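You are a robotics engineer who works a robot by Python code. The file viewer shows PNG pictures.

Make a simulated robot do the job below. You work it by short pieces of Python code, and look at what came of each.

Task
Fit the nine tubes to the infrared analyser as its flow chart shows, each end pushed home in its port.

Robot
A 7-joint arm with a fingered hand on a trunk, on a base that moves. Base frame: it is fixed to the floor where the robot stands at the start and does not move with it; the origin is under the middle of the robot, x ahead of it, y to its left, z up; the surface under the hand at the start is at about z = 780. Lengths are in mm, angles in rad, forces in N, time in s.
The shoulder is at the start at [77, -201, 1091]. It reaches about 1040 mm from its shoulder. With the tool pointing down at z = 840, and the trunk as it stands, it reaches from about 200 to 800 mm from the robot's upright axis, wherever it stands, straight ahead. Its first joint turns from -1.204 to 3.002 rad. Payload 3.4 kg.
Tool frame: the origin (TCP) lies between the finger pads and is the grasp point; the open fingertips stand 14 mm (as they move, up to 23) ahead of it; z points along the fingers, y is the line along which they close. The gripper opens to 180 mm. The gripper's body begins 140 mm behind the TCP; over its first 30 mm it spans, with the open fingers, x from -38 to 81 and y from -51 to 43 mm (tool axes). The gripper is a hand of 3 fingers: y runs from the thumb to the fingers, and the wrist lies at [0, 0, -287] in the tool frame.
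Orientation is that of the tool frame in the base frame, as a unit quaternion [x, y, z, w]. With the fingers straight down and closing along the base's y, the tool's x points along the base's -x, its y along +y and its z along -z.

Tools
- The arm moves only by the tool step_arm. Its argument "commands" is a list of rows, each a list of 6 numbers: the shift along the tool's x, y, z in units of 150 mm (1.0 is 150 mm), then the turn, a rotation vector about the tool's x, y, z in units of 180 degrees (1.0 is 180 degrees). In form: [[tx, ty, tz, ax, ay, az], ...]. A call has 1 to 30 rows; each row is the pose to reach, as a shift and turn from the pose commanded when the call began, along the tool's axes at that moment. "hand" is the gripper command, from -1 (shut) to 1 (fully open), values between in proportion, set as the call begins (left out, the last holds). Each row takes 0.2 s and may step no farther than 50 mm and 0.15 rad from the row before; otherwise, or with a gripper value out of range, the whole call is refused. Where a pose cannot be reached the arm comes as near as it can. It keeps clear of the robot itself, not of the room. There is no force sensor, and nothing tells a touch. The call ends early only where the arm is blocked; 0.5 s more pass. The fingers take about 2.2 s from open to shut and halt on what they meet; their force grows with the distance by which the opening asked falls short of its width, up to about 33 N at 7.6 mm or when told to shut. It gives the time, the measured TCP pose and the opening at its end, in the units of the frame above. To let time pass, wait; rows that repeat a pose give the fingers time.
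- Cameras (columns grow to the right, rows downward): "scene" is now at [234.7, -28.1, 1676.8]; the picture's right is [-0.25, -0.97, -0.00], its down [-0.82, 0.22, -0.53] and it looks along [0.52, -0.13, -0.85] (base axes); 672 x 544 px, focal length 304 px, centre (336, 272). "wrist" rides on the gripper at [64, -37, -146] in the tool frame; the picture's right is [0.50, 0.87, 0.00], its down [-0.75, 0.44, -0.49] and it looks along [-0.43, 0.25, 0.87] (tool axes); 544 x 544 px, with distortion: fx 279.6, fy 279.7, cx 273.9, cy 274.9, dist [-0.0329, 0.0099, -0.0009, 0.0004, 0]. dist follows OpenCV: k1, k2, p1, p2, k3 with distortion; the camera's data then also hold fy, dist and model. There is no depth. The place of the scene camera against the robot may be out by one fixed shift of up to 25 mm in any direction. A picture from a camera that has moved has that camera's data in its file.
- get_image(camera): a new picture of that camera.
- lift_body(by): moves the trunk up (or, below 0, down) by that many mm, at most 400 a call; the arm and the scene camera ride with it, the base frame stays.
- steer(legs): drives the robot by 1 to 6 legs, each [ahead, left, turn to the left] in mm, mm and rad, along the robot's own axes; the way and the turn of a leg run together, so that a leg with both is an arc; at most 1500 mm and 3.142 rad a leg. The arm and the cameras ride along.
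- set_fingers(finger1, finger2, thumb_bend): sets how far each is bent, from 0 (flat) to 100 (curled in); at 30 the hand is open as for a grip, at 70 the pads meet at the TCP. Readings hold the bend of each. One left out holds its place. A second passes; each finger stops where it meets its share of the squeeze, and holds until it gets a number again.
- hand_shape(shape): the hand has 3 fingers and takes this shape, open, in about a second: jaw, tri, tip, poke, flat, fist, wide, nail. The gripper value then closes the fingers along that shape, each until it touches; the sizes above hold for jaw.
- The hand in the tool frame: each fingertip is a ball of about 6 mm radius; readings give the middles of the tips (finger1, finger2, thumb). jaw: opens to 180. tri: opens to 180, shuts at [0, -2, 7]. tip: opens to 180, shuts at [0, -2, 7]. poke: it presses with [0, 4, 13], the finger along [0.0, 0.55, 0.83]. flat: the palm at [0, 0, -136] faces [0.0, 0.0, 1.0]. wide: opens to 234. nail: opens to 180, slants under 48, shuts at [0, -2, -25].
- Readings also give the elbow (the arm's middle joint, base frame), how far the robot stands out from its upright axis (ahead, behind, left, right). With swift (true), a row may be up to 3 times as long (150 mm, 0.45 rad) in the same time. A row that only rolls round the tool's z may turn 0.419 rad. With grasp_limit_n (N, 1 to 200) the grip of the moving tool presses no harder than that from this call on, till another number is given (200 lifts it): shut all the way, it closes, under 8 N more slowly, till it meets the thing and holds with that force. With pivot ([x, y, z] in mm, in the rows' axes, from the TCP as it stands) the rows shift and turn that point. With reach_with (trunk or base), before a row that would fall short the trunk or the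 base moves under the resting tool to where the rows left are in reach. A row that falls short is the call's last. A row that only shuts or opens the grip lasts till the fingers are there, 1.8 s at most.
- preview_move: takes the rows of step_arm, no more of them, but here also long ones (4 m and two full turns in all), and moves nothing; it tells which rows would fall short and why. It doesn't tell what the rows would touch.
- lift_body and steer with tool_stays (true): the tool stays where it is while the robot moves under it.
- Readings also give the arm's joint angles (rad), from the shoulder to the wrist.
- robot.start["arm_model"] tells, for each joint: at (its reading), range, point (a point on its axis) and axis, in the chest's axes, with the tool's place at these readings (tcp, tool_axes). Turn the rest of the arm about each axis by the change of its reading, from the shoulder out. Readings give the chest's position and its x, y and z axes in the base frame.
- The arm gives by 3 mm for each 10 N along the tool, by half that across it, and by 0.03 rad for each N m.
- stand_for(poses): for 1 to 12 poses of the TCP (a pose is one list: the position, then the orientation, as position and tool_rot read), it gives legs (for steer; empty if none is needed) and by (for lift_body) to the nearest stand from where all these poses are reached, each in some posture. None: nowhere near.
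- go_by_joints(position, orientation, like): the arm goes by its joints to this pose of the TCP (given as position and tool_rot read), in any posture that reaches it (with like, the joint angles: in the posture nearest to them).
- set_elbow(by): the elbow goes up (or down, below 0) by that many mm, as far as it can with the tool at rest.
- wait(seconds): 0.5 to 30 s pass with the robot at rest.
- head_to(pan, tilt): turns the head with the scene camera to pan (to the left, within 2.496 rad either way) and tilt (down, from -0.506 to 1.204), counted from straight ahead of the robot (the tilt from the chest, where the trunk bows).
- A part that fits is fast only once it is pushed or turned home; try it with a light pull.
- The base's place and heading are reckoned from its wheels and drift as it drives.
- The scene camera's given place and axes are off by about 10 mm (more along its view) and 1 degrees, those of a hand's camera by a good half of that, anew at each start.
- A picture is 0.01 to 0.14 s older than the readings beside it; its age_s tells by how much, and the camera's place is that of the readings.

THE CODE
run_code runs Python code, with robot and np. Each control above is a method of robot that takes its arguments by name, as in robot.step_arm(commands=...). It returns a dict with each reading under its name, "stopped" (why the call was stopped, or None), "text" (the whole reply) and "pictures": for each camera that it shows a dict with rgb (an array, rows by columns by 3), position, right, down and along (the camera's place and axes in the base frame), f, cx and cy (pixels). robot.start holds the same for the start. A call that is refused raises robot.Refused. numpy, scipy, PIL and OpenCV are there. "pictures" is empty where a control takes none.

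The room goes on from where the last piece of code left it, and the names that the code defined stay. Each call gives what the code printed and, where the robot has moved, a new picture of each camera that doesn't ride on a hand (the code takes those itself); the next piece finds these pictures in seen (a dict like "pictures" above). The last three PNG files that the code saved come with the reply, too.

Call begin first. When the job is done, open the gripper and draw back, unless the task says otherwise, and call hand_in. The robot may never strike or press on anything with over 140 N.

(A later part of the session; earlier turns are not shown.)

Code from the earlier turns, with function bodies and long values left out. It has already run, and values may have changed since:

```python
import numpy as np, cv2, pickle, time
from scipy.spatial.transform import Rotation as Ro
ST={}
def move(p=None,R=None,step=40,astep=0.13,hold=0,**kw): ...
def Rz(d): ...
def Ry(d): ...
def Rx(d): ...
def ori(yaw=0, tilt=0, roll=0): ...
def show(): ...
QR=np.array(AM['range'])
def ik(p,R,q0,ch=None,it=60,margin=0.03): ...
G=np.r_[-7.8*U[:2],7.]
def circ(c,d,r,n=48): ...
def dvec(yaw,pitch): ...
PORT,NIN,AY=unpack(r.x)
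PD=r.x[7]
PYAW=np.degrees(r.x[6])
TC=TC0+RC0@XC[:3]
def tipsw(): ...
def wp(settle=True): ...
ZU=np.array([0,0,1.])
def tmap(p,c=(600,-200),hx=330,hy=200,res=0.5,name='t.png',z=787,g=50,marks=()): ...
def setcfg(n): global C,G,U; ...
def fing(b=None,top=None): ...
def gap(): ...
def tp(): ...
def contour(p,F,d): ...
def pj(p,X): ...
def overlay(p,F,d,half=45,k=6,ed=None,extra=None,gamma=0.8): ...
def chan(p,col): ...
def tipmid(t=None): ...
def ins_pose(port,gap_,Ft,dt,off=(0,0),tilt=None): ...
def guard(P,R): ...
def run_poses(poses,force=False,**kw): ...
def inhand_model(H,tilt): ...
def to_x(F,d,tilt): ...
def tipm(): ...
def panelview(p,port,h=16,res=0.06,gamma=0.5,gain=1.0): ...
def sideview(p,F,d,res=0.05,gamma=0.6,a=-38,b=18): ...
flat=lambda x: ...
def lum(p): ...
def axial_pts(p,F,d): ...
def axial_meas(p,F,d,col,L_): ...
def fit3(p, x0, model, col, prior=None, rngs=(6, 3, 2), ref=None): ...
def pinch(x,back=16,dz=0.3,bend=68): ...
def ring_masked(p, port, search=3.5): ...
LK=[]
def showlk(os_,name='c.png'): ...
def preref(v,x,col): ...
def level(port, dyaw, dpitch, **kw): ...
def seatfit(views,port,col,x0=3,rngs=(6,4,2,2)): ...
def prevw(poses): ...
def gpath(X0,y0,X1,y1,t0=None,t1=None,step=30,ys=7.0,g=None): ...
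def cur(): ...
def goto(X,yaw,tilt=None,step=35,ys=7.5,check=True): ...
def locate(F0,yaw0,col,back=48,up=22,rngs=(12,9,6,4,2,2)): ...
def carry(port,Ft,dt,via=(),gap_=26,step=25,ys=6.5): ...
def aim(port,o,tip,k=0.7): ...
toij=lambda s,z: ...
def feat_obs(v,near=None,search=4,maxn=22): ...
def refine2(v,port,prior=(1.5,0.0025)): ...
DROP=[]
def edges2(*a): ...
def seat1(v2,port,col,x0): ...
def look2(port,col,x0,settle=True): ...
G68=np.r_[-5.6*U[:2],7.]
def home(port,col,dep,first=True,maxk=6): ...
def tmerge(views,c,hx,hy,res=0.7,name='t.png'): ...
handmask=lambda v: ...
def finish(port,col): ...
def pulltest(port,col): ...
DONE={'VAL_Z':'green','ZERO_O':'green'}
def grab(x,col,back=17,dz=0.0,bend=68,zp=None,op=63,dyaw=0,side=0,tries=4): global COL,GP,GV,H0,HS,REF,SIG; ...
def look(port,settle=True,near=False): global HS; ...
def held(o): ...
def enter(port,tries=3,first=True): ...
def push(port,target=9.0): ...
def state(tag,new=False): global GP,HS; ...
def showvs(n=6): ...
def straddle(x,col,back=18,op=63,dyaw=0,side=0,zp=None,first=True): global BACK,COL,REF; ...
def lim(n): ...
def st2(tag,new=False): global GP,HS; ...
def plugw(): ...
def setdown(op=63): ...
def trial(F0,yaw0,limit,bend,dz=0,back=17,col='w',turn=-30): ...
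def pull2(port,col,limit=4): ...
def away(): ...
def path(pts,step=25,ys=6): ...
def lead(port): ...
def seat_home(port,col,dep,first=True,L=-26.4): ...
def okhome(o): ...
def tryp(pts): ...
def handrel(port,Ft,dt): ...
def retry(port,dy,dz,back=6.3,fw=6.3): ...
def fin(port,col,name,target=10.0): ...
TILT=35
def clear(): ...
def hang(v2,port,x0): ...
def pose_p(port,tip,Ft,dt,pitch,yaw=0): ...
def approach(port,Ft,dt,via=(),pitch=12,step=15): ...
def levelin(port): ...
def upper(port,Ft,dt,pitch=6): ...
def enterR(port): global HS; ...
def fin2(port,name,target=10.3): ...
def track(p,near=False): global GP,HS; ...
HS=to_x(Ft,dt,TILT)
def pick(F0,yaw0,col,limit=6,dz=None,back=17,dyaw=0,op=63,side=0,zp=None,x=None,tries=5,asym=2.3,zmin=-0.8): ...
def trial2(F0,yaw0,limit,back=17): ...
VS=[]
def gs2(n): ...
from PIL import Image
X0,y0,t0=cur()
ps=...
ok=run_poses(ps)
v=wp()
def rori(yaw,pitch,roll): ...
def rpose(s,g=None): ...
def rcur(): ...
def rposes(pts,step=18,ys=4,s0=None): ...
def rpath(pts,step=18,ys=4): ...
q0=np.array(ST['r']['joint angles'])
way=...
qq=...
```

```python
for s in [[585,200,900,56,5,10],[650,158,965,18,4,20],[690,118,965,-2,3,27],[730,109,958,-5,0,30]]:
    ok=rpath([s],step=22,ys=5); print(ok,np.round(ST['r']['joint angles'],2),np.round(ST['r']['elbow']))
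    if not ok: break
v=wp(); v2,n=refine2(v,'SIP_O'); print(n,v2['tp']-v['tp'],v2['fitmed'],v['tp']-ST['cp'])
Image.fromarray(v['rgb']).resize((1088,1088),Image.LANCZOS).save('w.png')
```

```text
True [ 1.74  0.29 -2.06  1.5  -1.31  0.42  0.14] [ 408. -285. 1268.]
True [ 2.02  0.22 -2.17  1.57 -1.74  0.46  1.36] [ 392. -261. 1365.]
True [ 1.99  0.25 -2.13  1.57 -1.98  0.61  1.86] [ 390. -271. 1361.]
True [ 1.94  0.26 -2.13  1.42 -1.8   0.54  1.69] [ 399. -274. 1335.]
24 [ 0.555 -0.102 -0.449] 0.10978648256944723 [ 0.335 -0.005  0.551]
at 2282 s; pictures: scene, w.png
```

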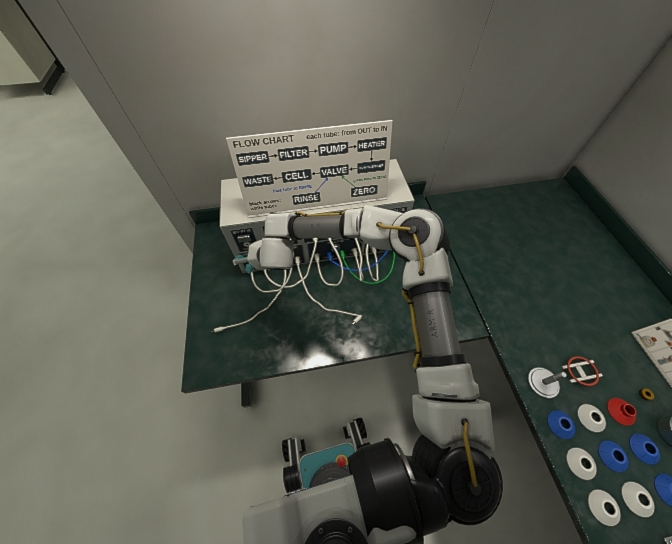

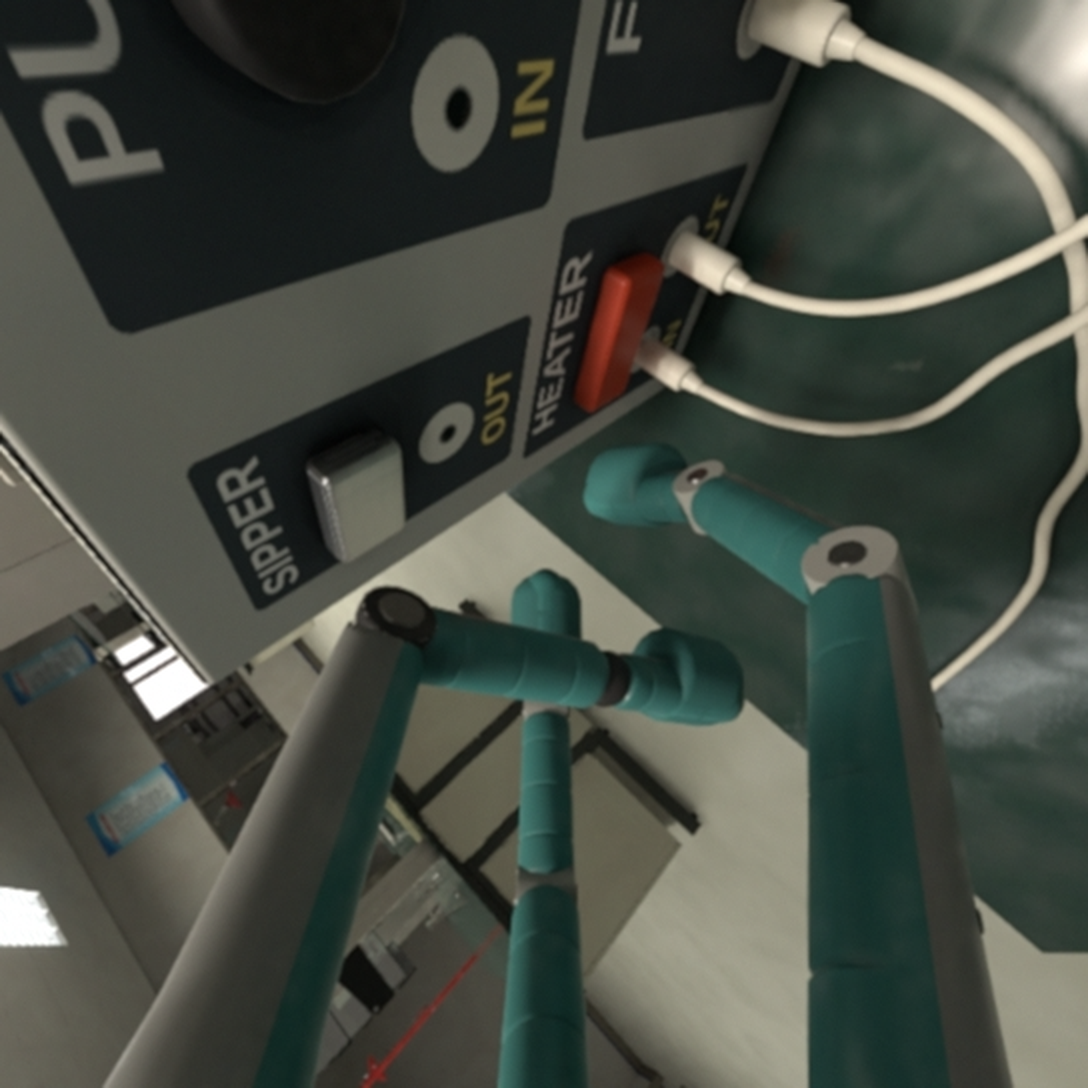

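```python
for s in [[745,108,958,-5,2,37],[690,118,965,-2,3,27],[650,158,965,18,4,15],[585,200,900,56,0,0]]:
    ok=rpath([s],step=22,ys=5); print(ok,np.round(ST['r']['joint angles'],2),np.round(ST['r']['elbow']))
    if not ok: break
print(cur(),rcur())
Ft,dt=pick([577,282,789],94,'w',limit=10,dz=0.2,back=17.5,op=63,asym=1.8,zmin=-0.8,tries=6)
move(ST['cp']+ZU*12,step=5); Ft,dt=st2('up'); showvs(2); show()
```

```text
True [ 1.9   0.31 -2.12  1.43 -1.96  0.43  1.83] [ 398. -290. 1320.]
True [ 2.    0.25 -2.13  1.58 -1.97  0.61  1.85] [ 393. -273. 1357.]
True [ 2.03  0.18 -2.16  1.56 -1.77  0.55  1.38] [ 388. -248. 1374.]
True [ 1.87  0.17 -2.12  1.51 -1.52  0.52  0.41] [ 408. -238. 1312.]
(array([585., 200., 900.]), np.float64(55.99999999999999), np.float64(35.0)) [585. 200. 900.  56.  -0.   0.]
loc [578.  279.3] 93.6 51 0.09 [[28, 9, 4, 10]]
 pre: z 787.8 lat -0.1 back 18.6 n 49 0.15
shut   h [17.8 -0.1  0.1] [ 1.5 -0.2] 35 0.13 open 22.0 f1 [  2.7 -10.5  -0.4] f2 [ 1.2 11.4 -2.3] plugz 788.3
up     h [17.7 -0.3  0.1] [2.  0.7] 36 0.12 open 22.0 f1 [  2.7 -10.5  -0.4] f2 [ 1.2 11.4 -2.3] plugz 799.1
p [580.3 264.4 810.4] z [-0.041  0.575 -0.817] w 53.0 bend [68.0, 66.0, 100.0] tips [[10.5, 5.0, 8.9], [-11.4, 7.3, 9.6], [-0.2, 53.2, -38.1]] q [1.386, 0.063, -1.824, 0.977, -1.087, 0.799, -0.974] elbow [406.0, -195.0, 1140.9] t 2300.5
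at 2301 s; pictures: scene, c.png
```

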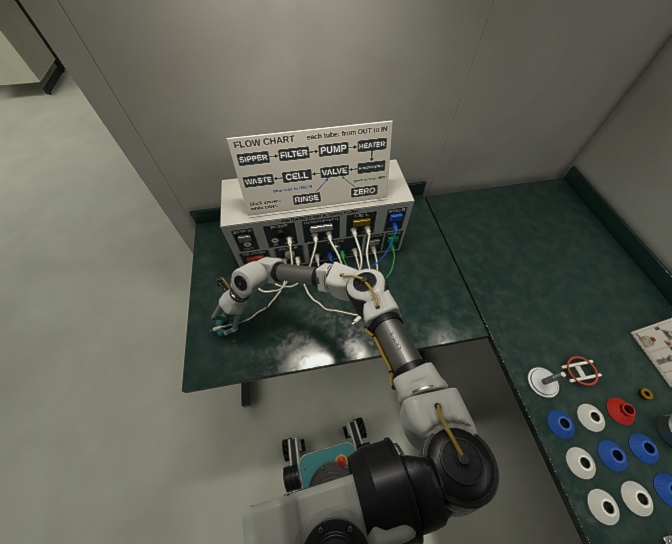

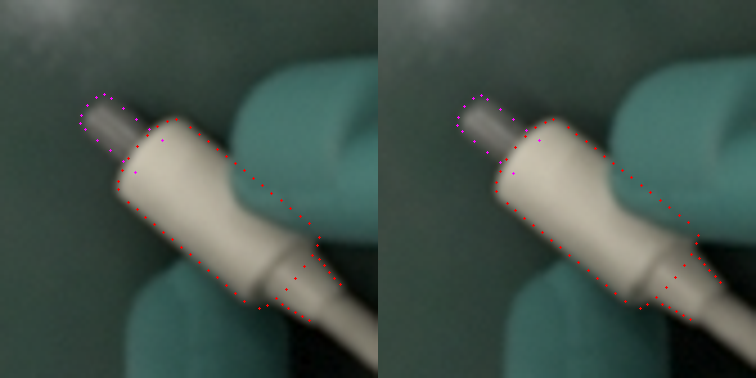

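```python
n0=len(VS)
for s in [[545,225,835,92,3,3],[585,202,895,56,4,10],[650,158,958,18,4,20],[690,120,960,-2,4,30],[722,111,957,-6,3,36]]:
    ok=rpath([s],step=20,ys=5); Ft,dt=st2('w'); print(ok,np.round(ST['r']['joint angles'],2))
    if not ok or gap()<19.5 or HS[2]<-2.5 or np.degrees(HS[4])>10: break
showvs(len(VS)-n0)
Image.fromarray(VS[-1][0]['rgb']).resize((1088,1088),Image.LANCZOS).save('w.png')
```

```text
w      h [17.6 -0.4  0.2] [2.1 1.8] 37 0.12 open 22.0 f1 [  2.7 -10.5  -0.4] f2 [ 1.2 11.4 -2.3] plugz 833.3
True [ 1.43  0.23 -1.81  1.24 -1.1   0.77 -0.87]
w      h [17.7  0.1  0.3] [1.2 2.2] 31 0.16 open 22.0 f1 [  2.7 -10.5  -0.4] f2 [ 1.2 11.4 -2.3] plugz 894.0
True [ 1.74  0.28 -2.06  1.48 -1.29  0.44  0.13]
w      h [17.5 -0.1  0.3] [4.6 3.2] 33 0.25 open 22.0 f1 [  2.7 -10.5  -0.4] f2 [ 1.2 11.4 -2.3] plugz 957.3
True [ 1.99  0.23 -2.16  1.57 -1.77  0.48  1.37]
w      h [17.5 -0.1 -0.2] [3.3 0.8] 30 0.22 open 22.0 f1 [  2.7 -10.5  -0.4] f2 [ 1.2 11.4 -2.3] plugz 958.3
True [ 1.94  0.29 -2.08  1.61 -2.1   0.61  1.94]
w      h [17.3  0.3  0. ] [ 1.5 -1.2] 21 0.38 open 22.0 f1 [  2.7 -10.5  -0.4] f2 [ 1.2 11.4 -2.3] plugz 956.1
True [ 1.86  0.33 -2.05  1.53 -2.16  0.55  1.99]
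at 2311 s; pictures: scene, c.png, w.png
```

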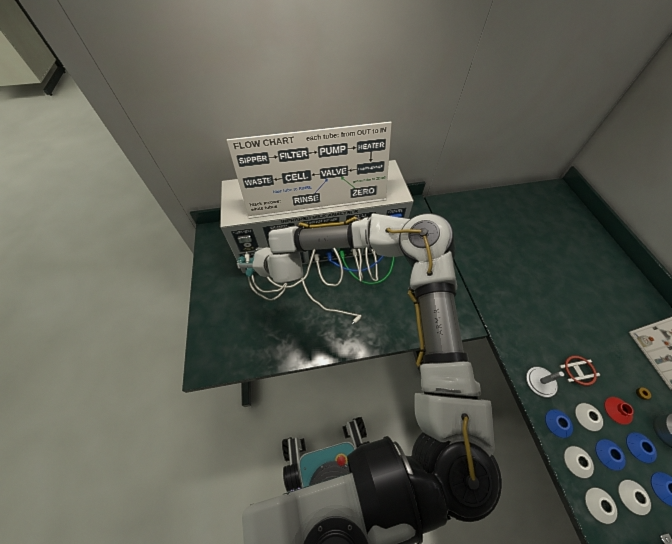

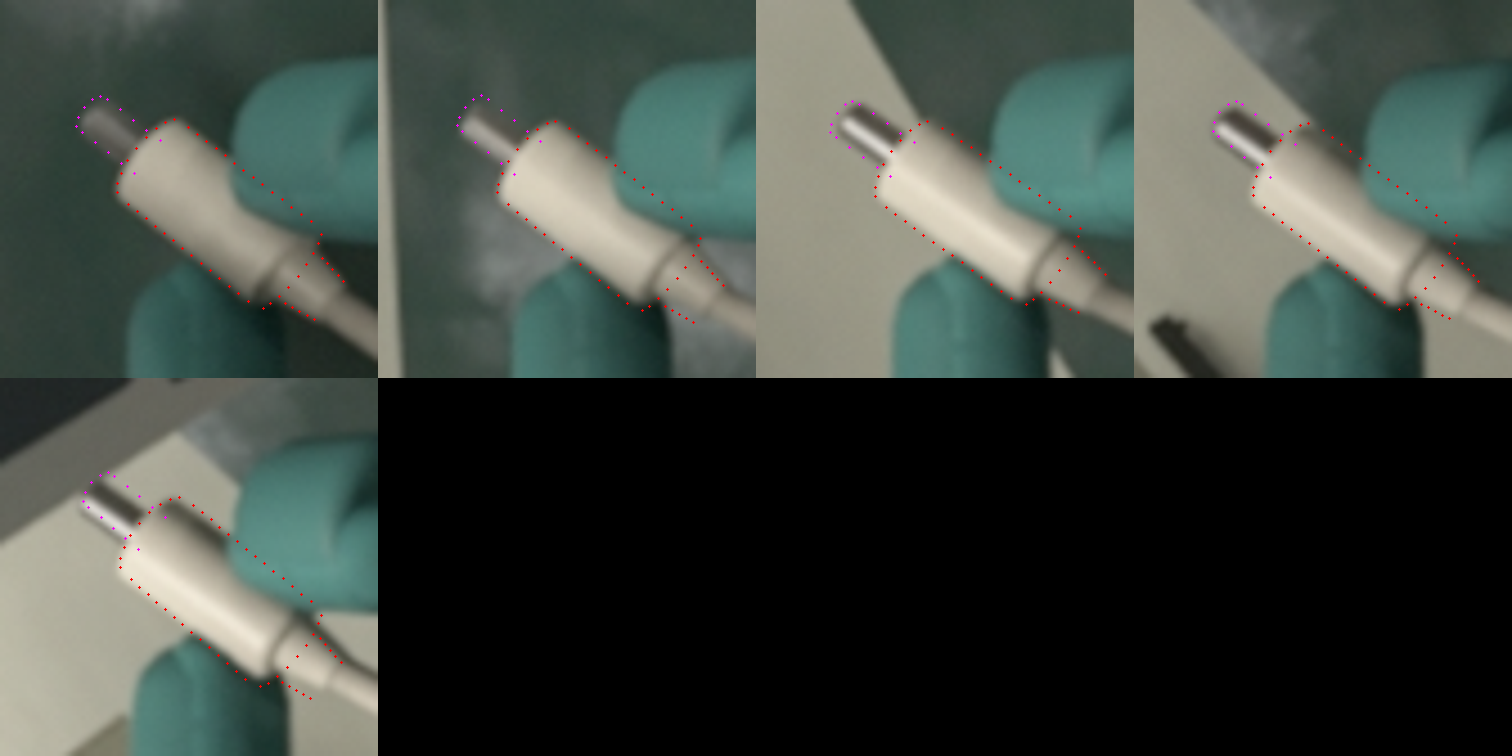

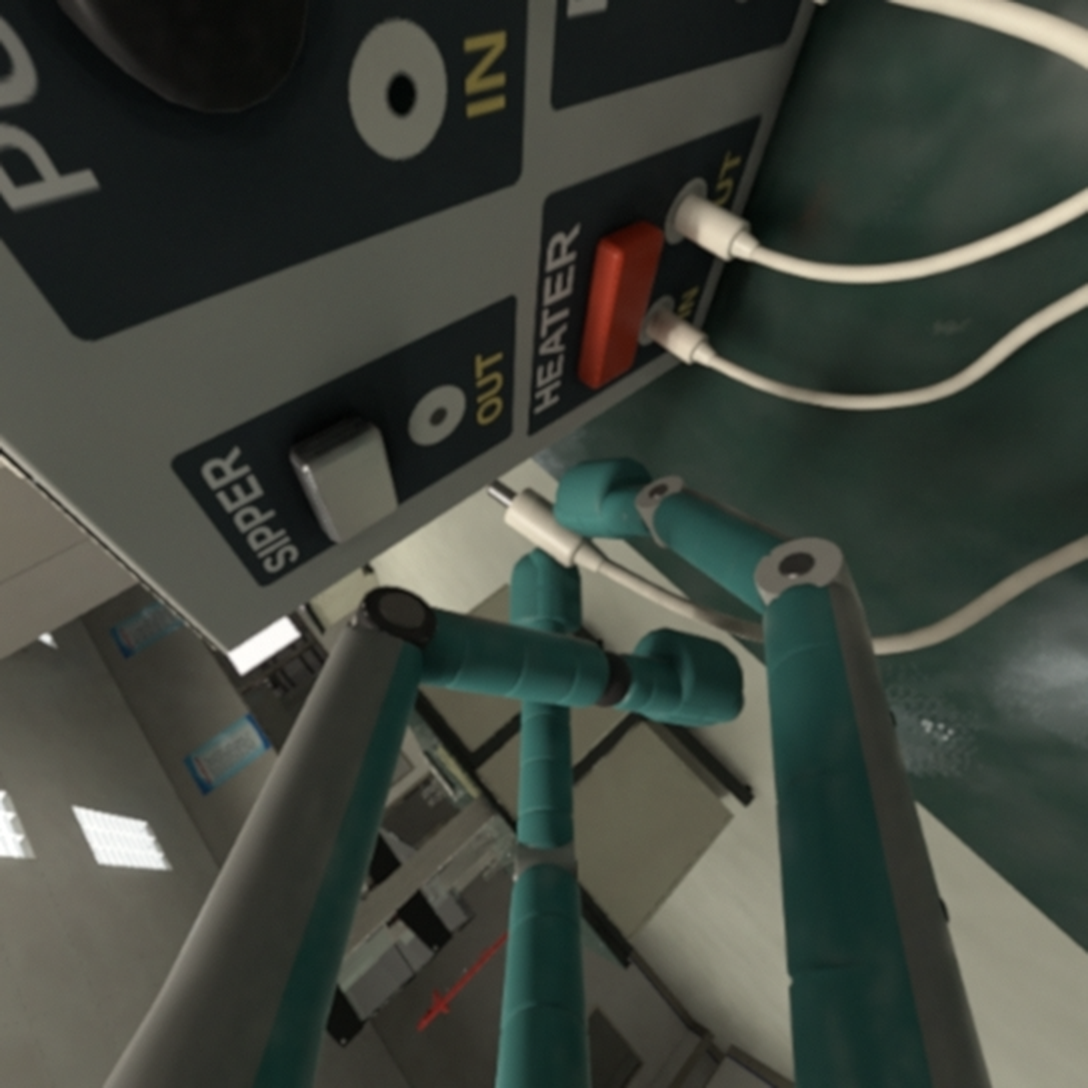

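```python
def pose_r(port,tip,Ft,dt,pitch,roll,yaw=0):
    dw=dvec(np.radians(PYAW+yaw),np.radians(pitch)); R=rori(PYAW+yaw,pitch,roll); d0=R@dt
    ax=np.cross(d0,dw); ang=np.arccos(np.clip(d0@dw,-1,1)); assert ang<np.radians(28)
    R=Ro.from_rotvec(ax/max(np.linalg.norm(ax),1e-9)*ang).as_matrix()@R
    return PORT[port]+NIN*tip-R@(Ft+12*dt),R
HS=np.array([17.5,-0.3,0.1,np.radians(3.5),np.radians(1.5)])
Ft,dt=inhand_model(None,TILT)(HS)
P,R=pose_r('SIP_O',-11,Ft,dt,2.5,36); move(P,R,step=7,astep=0.04)
n0=len(LK); o=look('SIP_O'); print(clear(),np.round(ST['r']['joint angles'],2)); showlk(LK[n0:])
```

```text
h [17.6 -0.2 -0.3] [3.  3.6] 25 0.2 ax 0.3 | tip [-10.4   0.7  -0.1] [1.5 3.8] n 24 give [ 0.6  0.1 -0.5] open 22.0
knuckle 52.9 cam 97.0 tilt 39.9 [ 1.86  0.3  -2.09  1.37 -1.83  0.46  1.7 ]
at 2313 s; pictures: scene, c.png
```

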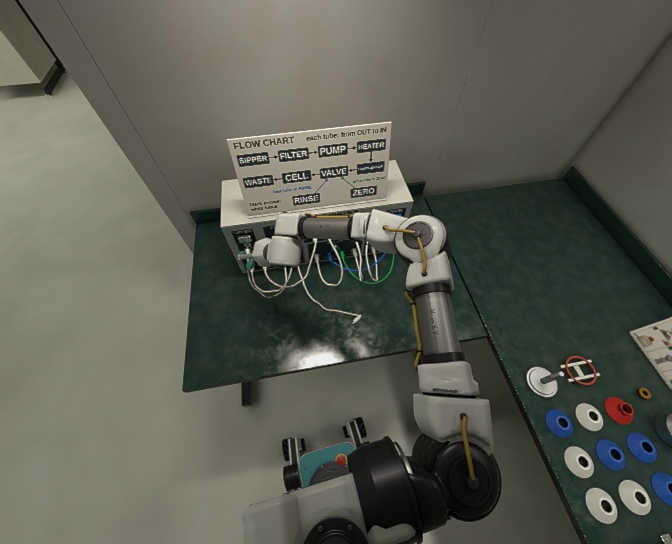

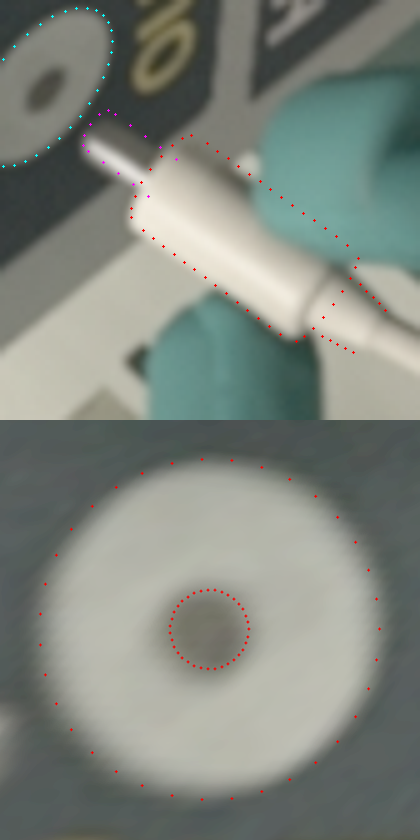

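```python
e=o['e']; move(ST['cp']-AY*e[1]-ZU*e[2]+NIN*(-6.5-e[0]),step=4); n0=len(LK); o=look('SIP_O')
im=overlay(o['v'],o['v']['tp']+o['v']['tR']@o['Ft'],o['v']['tR']@o['dt'],half=42,k=10,gamma=0.6,extra=circ(PORT['SIP_O'],NIN,12.7,36)); im.save('c.png')
print(gs2('overlay'))
```

```text
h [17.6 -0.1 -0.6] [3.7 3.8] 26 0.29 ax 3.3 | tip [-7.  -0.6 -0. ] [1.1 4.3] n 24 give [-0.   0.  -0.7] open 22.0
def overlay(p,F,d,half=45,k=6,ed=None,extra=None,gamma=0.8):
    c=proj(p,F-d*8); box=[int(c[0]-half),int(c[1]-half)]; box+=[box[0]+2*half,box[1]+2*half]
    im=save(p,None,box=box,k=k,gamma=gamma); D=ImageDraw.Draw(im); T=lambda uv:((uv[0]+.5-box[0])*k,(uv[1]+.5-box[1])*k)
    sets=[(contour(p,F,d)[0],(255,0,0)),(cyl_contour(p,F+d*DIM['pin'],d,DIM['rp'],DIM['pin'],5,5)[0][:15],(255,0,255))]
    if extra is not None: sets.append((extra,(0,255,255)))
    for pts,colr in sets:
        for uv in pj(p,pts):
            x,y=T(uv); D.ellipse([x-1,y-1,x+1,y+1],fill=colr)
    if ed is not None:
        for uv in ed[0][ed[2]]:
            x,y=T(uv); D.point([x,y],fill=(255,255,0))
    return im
at 2314 s; pictures: scene, c.png
```

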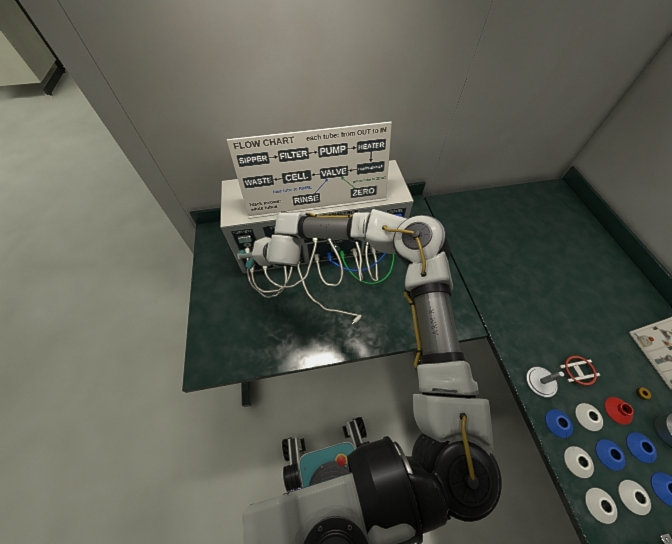

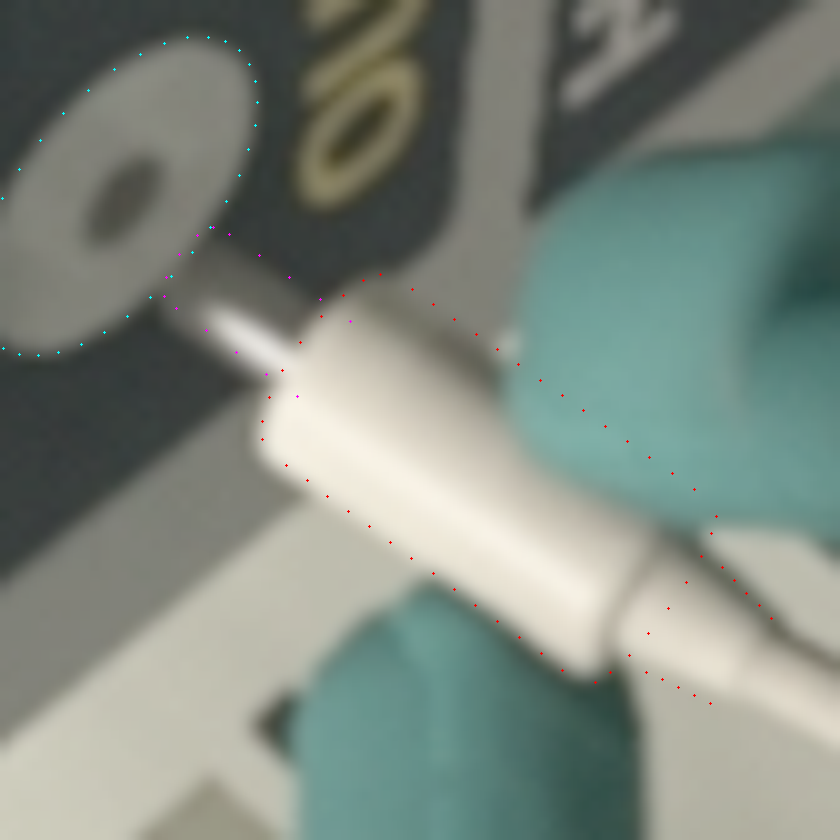

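```python
e=o['e']; P0=ST['cp']+AY*0.3-ZU*0.3; n0=len(LK)
Pl,Rl=P0,ST['cR']
run_poses([(P0+NIN*(t-e[0]),ST['cR']) for t in (-4.5,-2.5,-1.2,0,1,2,3.0)]); o=look('SIP_O',near=True); print(clear())
im=overlay(o['v'],o['v']['tp']+o['v']['tR']@o['Ft'],o['v']['tR']@o['dt'],half=42,k=10,gamma=0.6,extra=circ(PORT['SIP_O'],NIN,12.7,36)); im.save('c.png')
```

```text
h [17.7 -0.1 -0.6] [2.6 6.2] 31 0.17 ax nan | tip [3.2 0.8 0.4] [3.4 5.6] n 18 give [ 0.2 -0.1 -0.7] open 22.0
knuckle 39.0 cam 83.1 tilt 39.9
at 2317 s; pictures: scene, c.png
```

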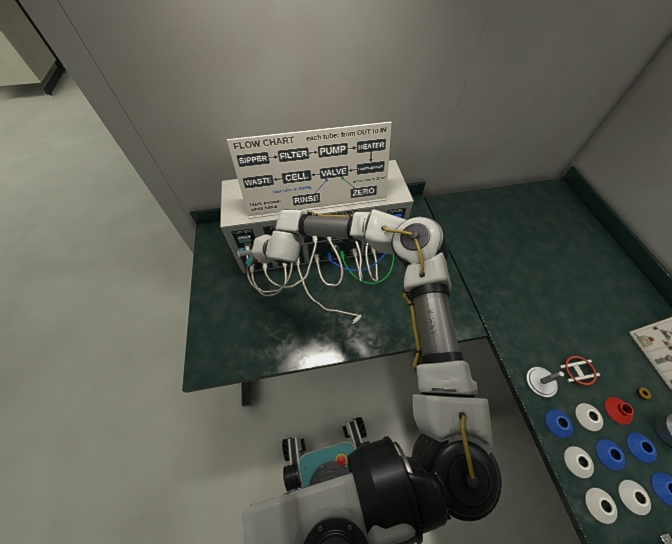

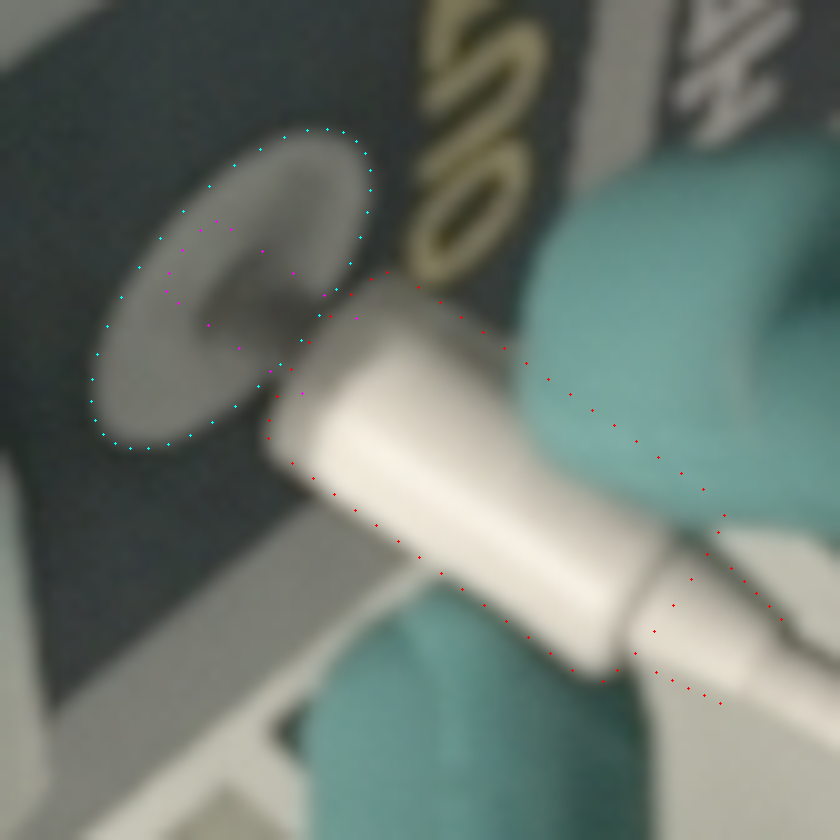

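```python
LK[-1]['ang']=np.array([1.6,3.4]); n0=len(LK)
dep=push('SIP_O',10.3); print(dep,clear()); showlk(LK[n0:][-4:])
```

```text
h [17.6 -0.1 -0.6] [2.4 6.3] 22 0.14 ax nan | tip [6.3 1.1 0.6] [1.9 2.3] n 18 give [ 0.3  0.2 -0.2] open 22.0
  h [17.5 -0.  -0.6] [2.3 7.2] 21 0.22 ax nan | tip [8.4 1.3 0.5] [2.6 2.9] n 19 give [-0.4  0.1 -0.7] open 22.0
  h [17.4 -0.5 -0.4] [2.1 7.4] 21 0.24 ax nan | tip [8.5 1.4 0.5] [2.7 3. ] n 16 give [-1.1  0.2 -0.4] open 21.9
push stalled at 8.5
8.481746439526084 knuckle 25.6 cam 66.1 tilt 35.3
at 2321 s; pictures: scene, c.png
```

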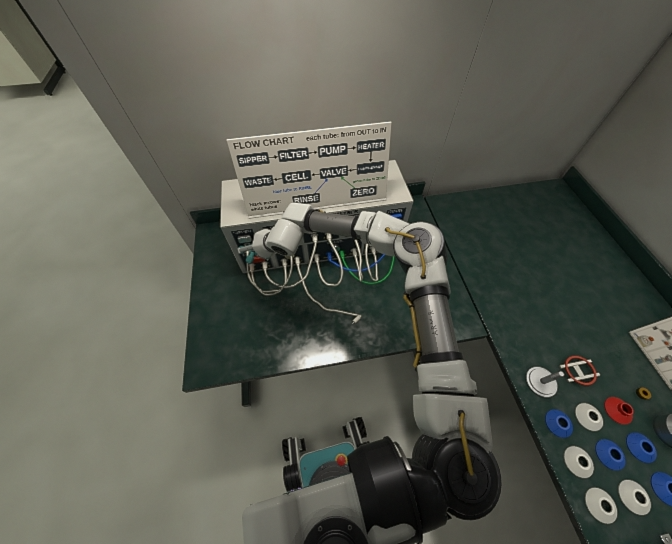

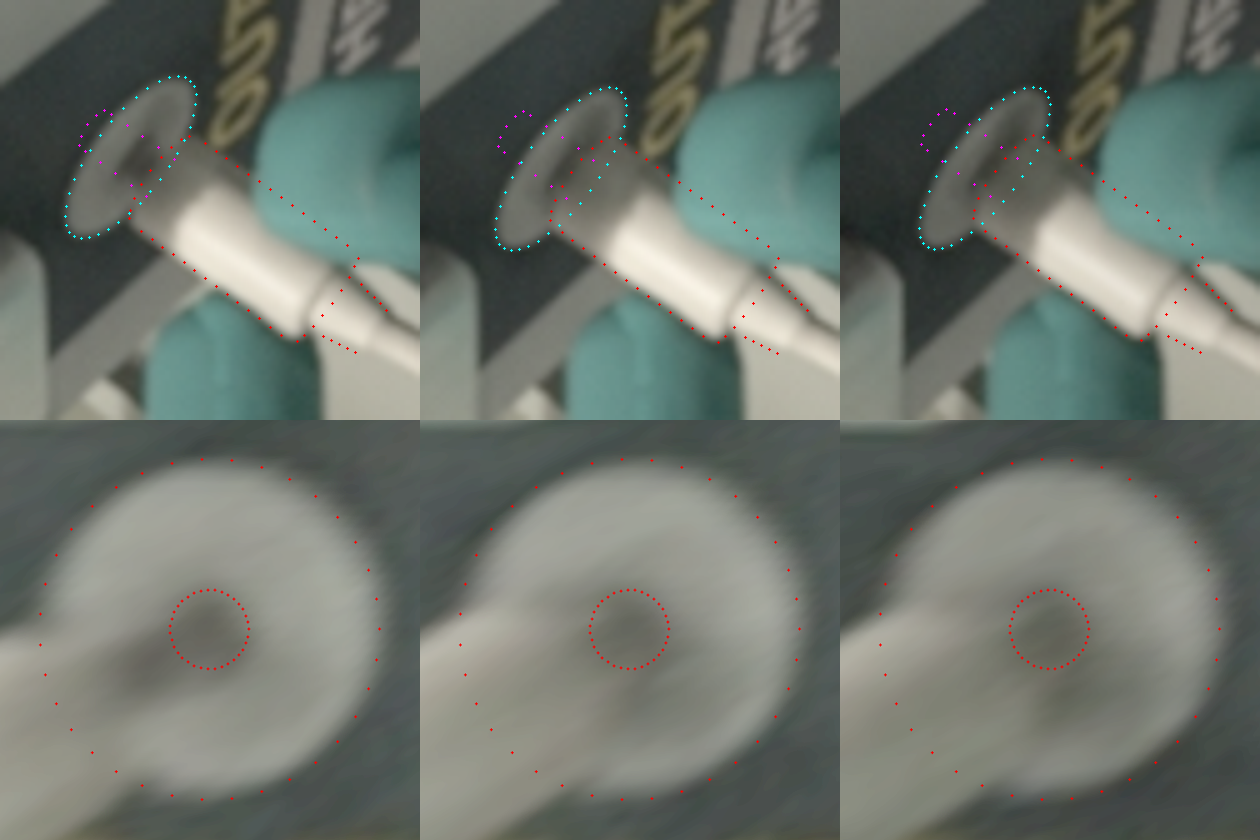

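```python
v=LK[-1]['v']
im=Image.fromarray(v['rgb']).crop((100,150,400,450)).resize((1200,1200),Image.LANCZOS); im.save('w.png')
print(rcur().round(1), (np.array(ST['r']['fingertips'])).round(1))
print(np.round(tipsw()@NIN-PD,1))
```

```text
[768.2 105.8 956.2  -4.6  -4.2  36. ] [[ 10.2   6.7   9. ]
 [-11.7   8.    9.3]
 [ -0.2  53.2 -38.1]]
[-19.7 -19.6 -83.5]
at 2321 s; pictures: w.png
```

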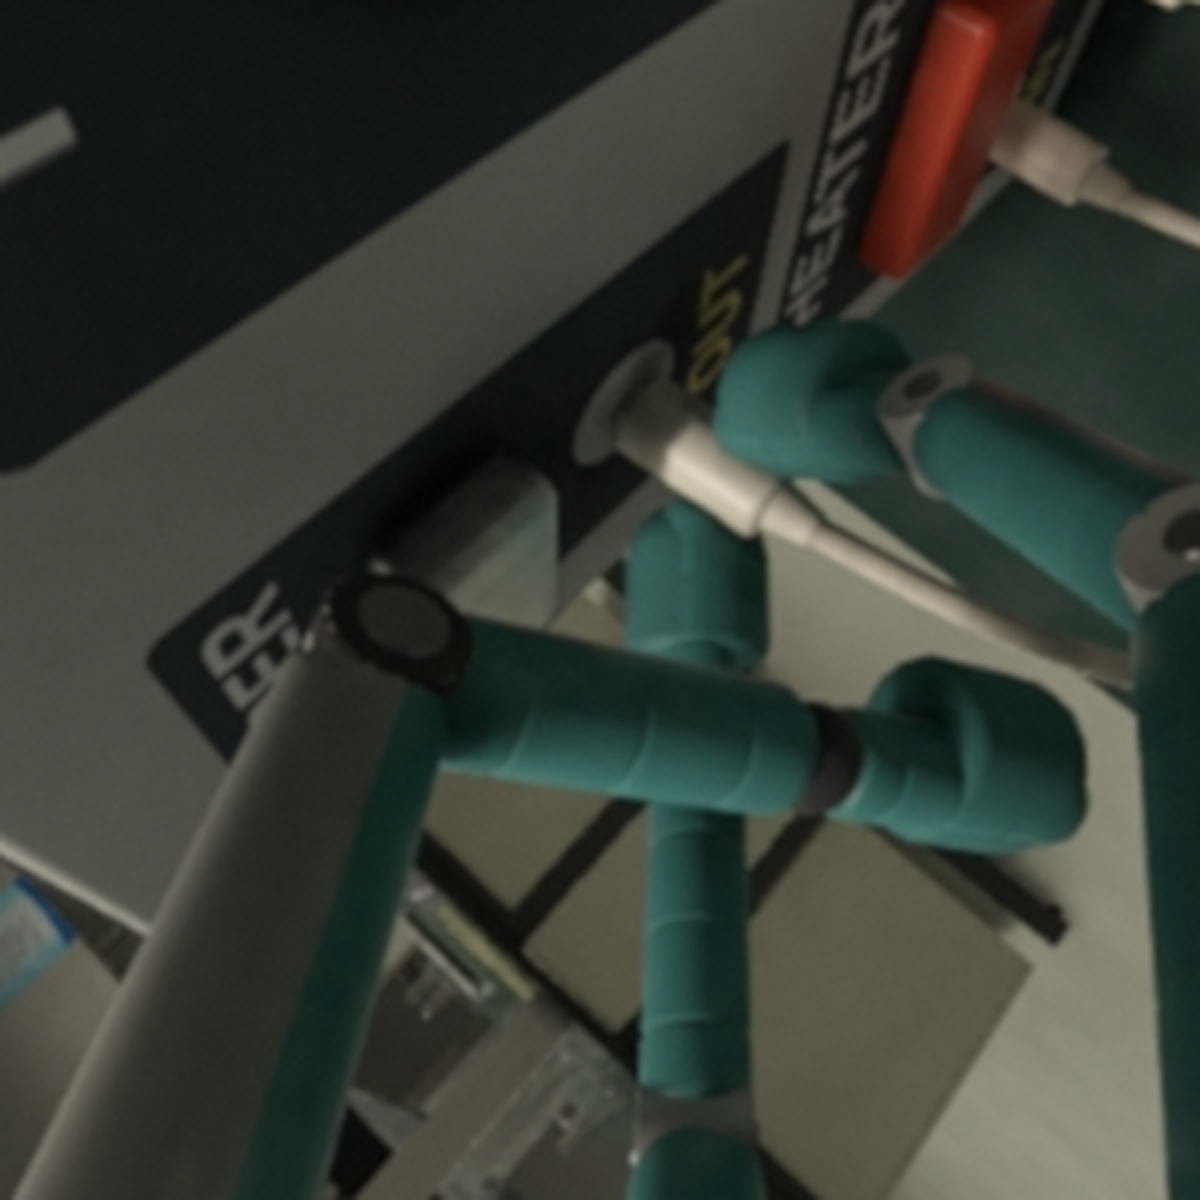

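```python
n0=len(LK)
P,R=level('SIP_O',-1.5,-1.0); move(P-AY*0.4,R,astep=0.02); DROP[:]=[1]
try:
    o=look('SIP_O',near=True)
    for k in range(3):
        h0=HS[0]; move(ST['cp']+NIN*1.5,step=0.8); o=look('SIP_O',near=True)
        if o['e'][0]>11.3 or HS[0]<h0-1.2 or gap()<20.5 or HS[2]<-2.5: break
finally: DROP[:]=[]
print(clear()); showlk(LK[n0:][-4:])
```

```text
h [17.8 -0.4 -0.6] [0.8 7.9] 21 0.22 ax nan | tip [9.3 0.9 0.2] [2.5 1.6] n 15 give [-0.6 -0.3 -0.2] open 21.4
  h [17.3 -0.1 -0.6] [0.9 8.1] 21 0.26 ax nan | tip [9.5 1.1 0.3] [2.6 1.8] n 18 give [-1.4 -0.1 -0.1] open 22.0
  h [17.6 -0.5 -1.4] [-0.2  5.7] 18 0.13 ax nan | tip [11.8  1.3  0.3] [ 2.1 -0.7] n 15 give [-0.9  0.4  1. ] open 21.1
knuckle 20.1 cam 57.7 tilt 33.9
at 2325 s; pictures: scene, c.png
```

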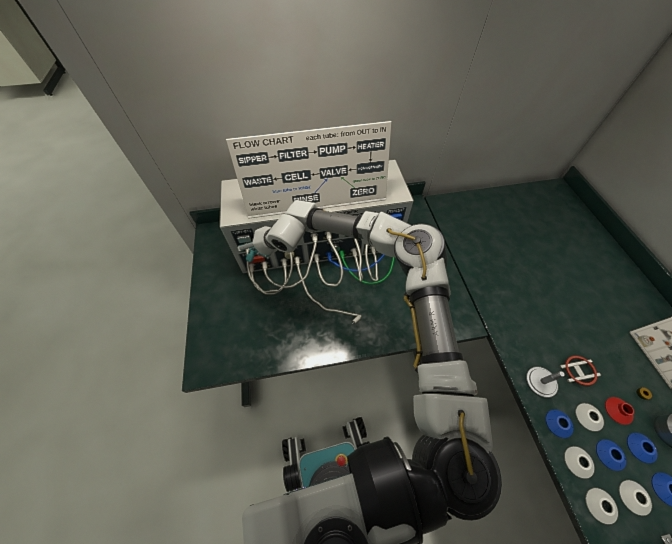

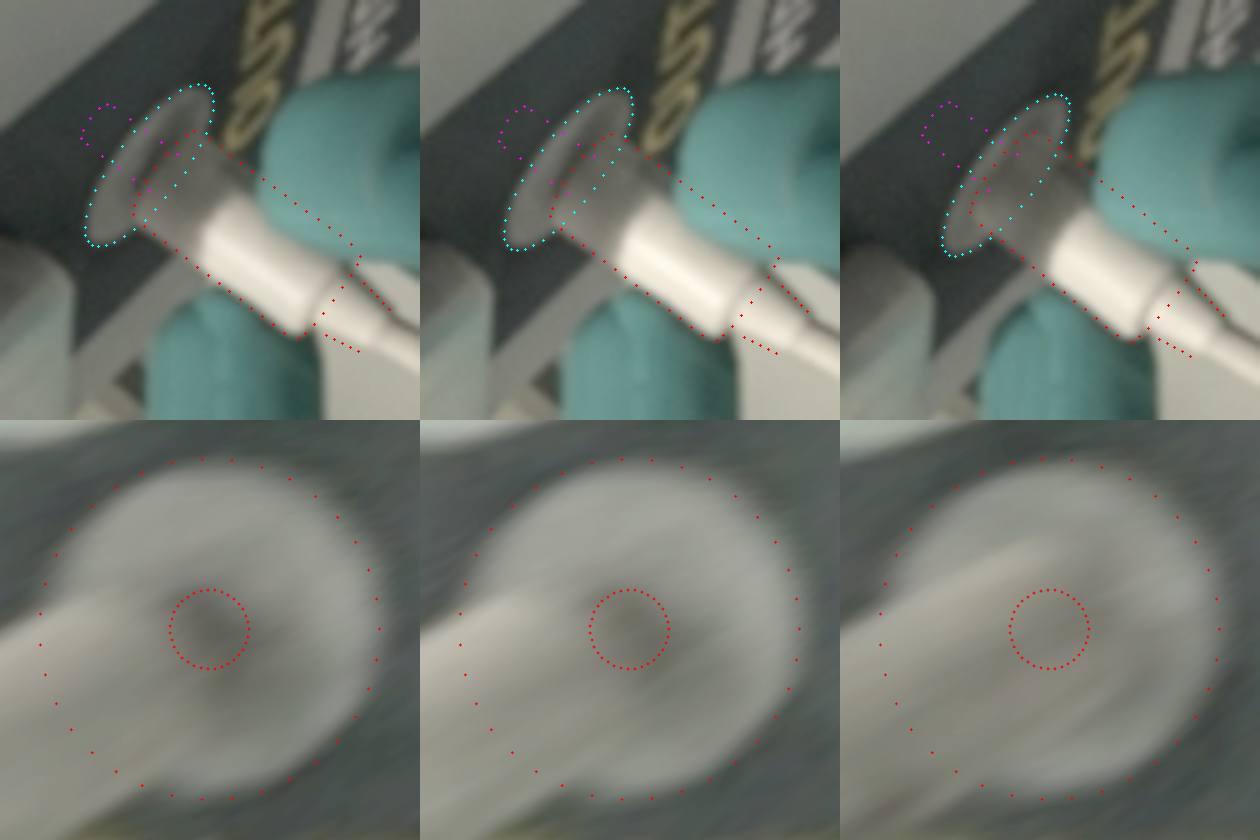

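```python
n0=len(LK); fing(64); Xp=PORT['SIP_O']
s=rcur(); ok=rpath([np.r_[Xp-NIN*32+ZU*3-AY*2,PYAW,0,33],np.r_[Xp-NIN*44+ZU*8,PYAW,0,0]],step=6,ys=5); print(ok,cur())
o=look2('SIP_O','w',0.5)
showlk(LK[n0:])
```

```text
True (array([744.877, 108.749, 963.068]), np.float64(-4.27055784928563), np.float64(35.0))
  seat gap -0.5 [-1.1  1.9] 40 0.28 | tips [-46.4  -0.1   5.3] give [-0.5  0.1 -0.5] open 34.0 n 22
at 2329 s; pictures: scene, c.png
```

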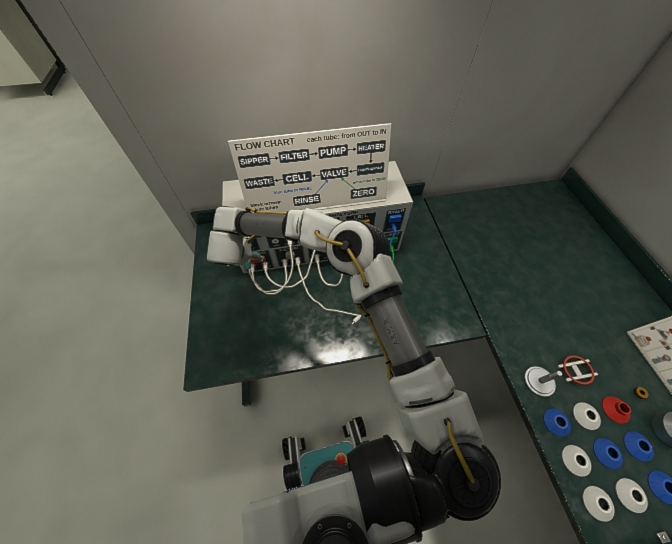

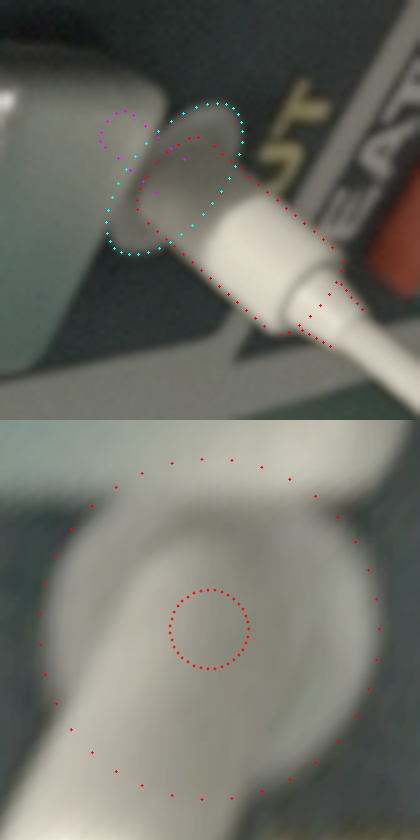

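```python
n0=len(LK); o=seat_home('SIP_O','w',11.5)
if okhome(o): DONE['SIP_O']='W4'; print('HOME')
showlk(LK[n0:][-3:])
```

```text
seat gap -0.4 [-0.8  1.7] 40 0.22 | tips [-39.6  -0.6  -2.7] give [ 0.  -0.4 -0.7] open 34.0 n 22
  seat gap -0.0 [-1.3  0.1] 23 0.16 | tips [-30.3   0.9  -0.3] give [-0.9 -0.3 -1.3] open 19.4 n 21
  seat gap 0.1 [-1.3  0.1] 24 0.22 | tips [-28.3  -0.    1.6] give [-0.6  0.9  0.1] open 21.0 n 19
  lead -28.3
  seat gap 0.0 [-0.8 -0. ] 25 0.2 | tips [-27.4  -0.1  -1. ] give [-0.4 -0.  -1.6] open 22.0 n 19
  pull grip 22.8
  seat gap -0.5 [-0.9  1.9] 39 0.33 | tips [-47.1   0.5   5. ] give [-0.4  0.4 -1.5] open 33.6 n 21
HOME
at 2346 s; pictures: scene, c.png
```

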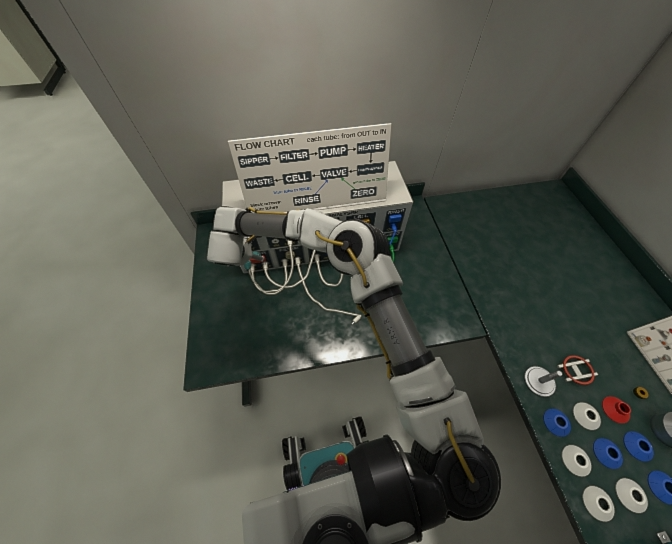

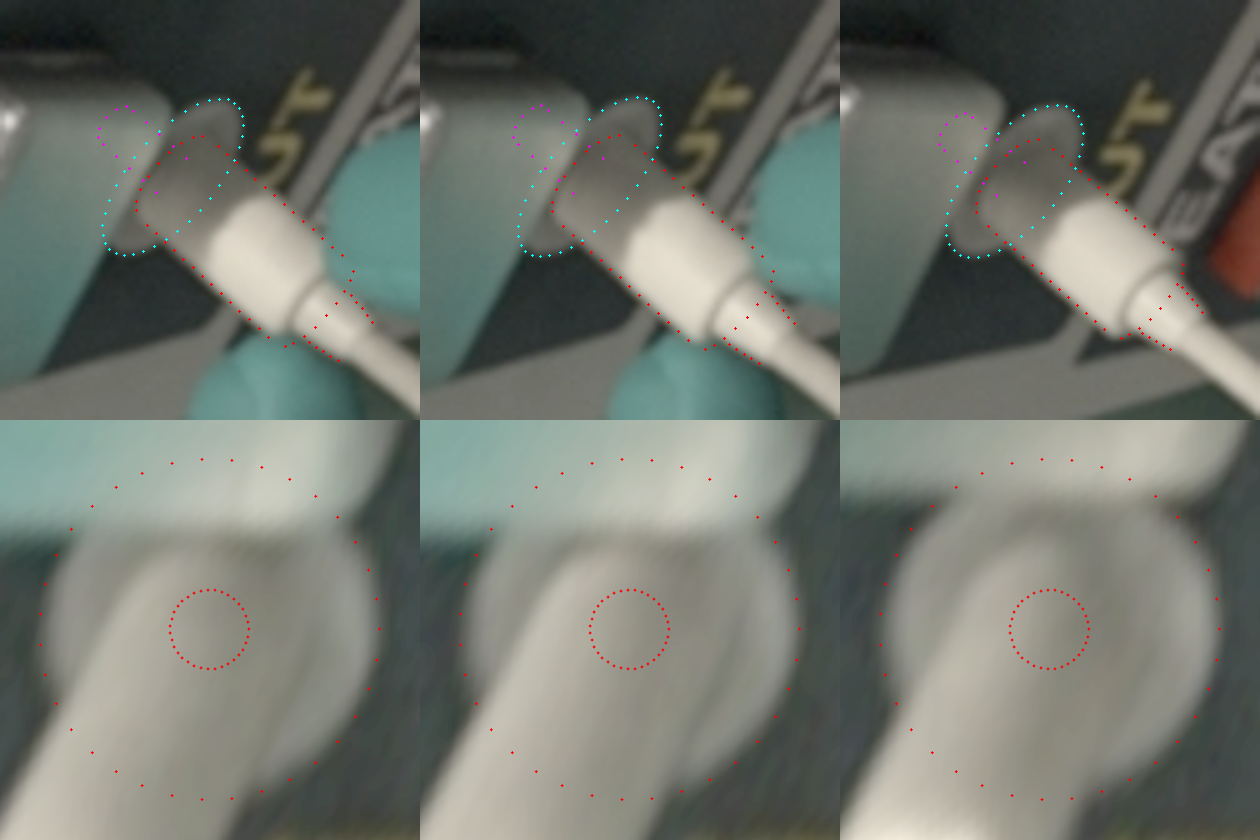

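```python
away(); fing(63)
ok=path([[640,60,1030,5,32],[520,-60,990,20,25]],step=30,ys=6); print(ok); show()
v=wp(); Image.fromarray(v['rgb']).resize((1088,1088),Image.LANCZOS).save('w.png')
tmap(v,(580,-50),260,210,0.5)
```

```text
True
p [522.3 -58.3 999.2] z [ 0.399  0.147 -0.905] w 50.1 bend [63.0, 63.0, 100.0] tips [[19.1, 11.4, 7.6], [-18.7, 11.3, 6.6], [-0.2, 53.2, -38.1]] q [2.201, 0.625, -2.176, 2.032, -1.637, 0.918, 1.052] elbow [310.9, -407.0, 1414.6] t 2351.0
at 2351 s; pictures: scene, w.png, t.png
```

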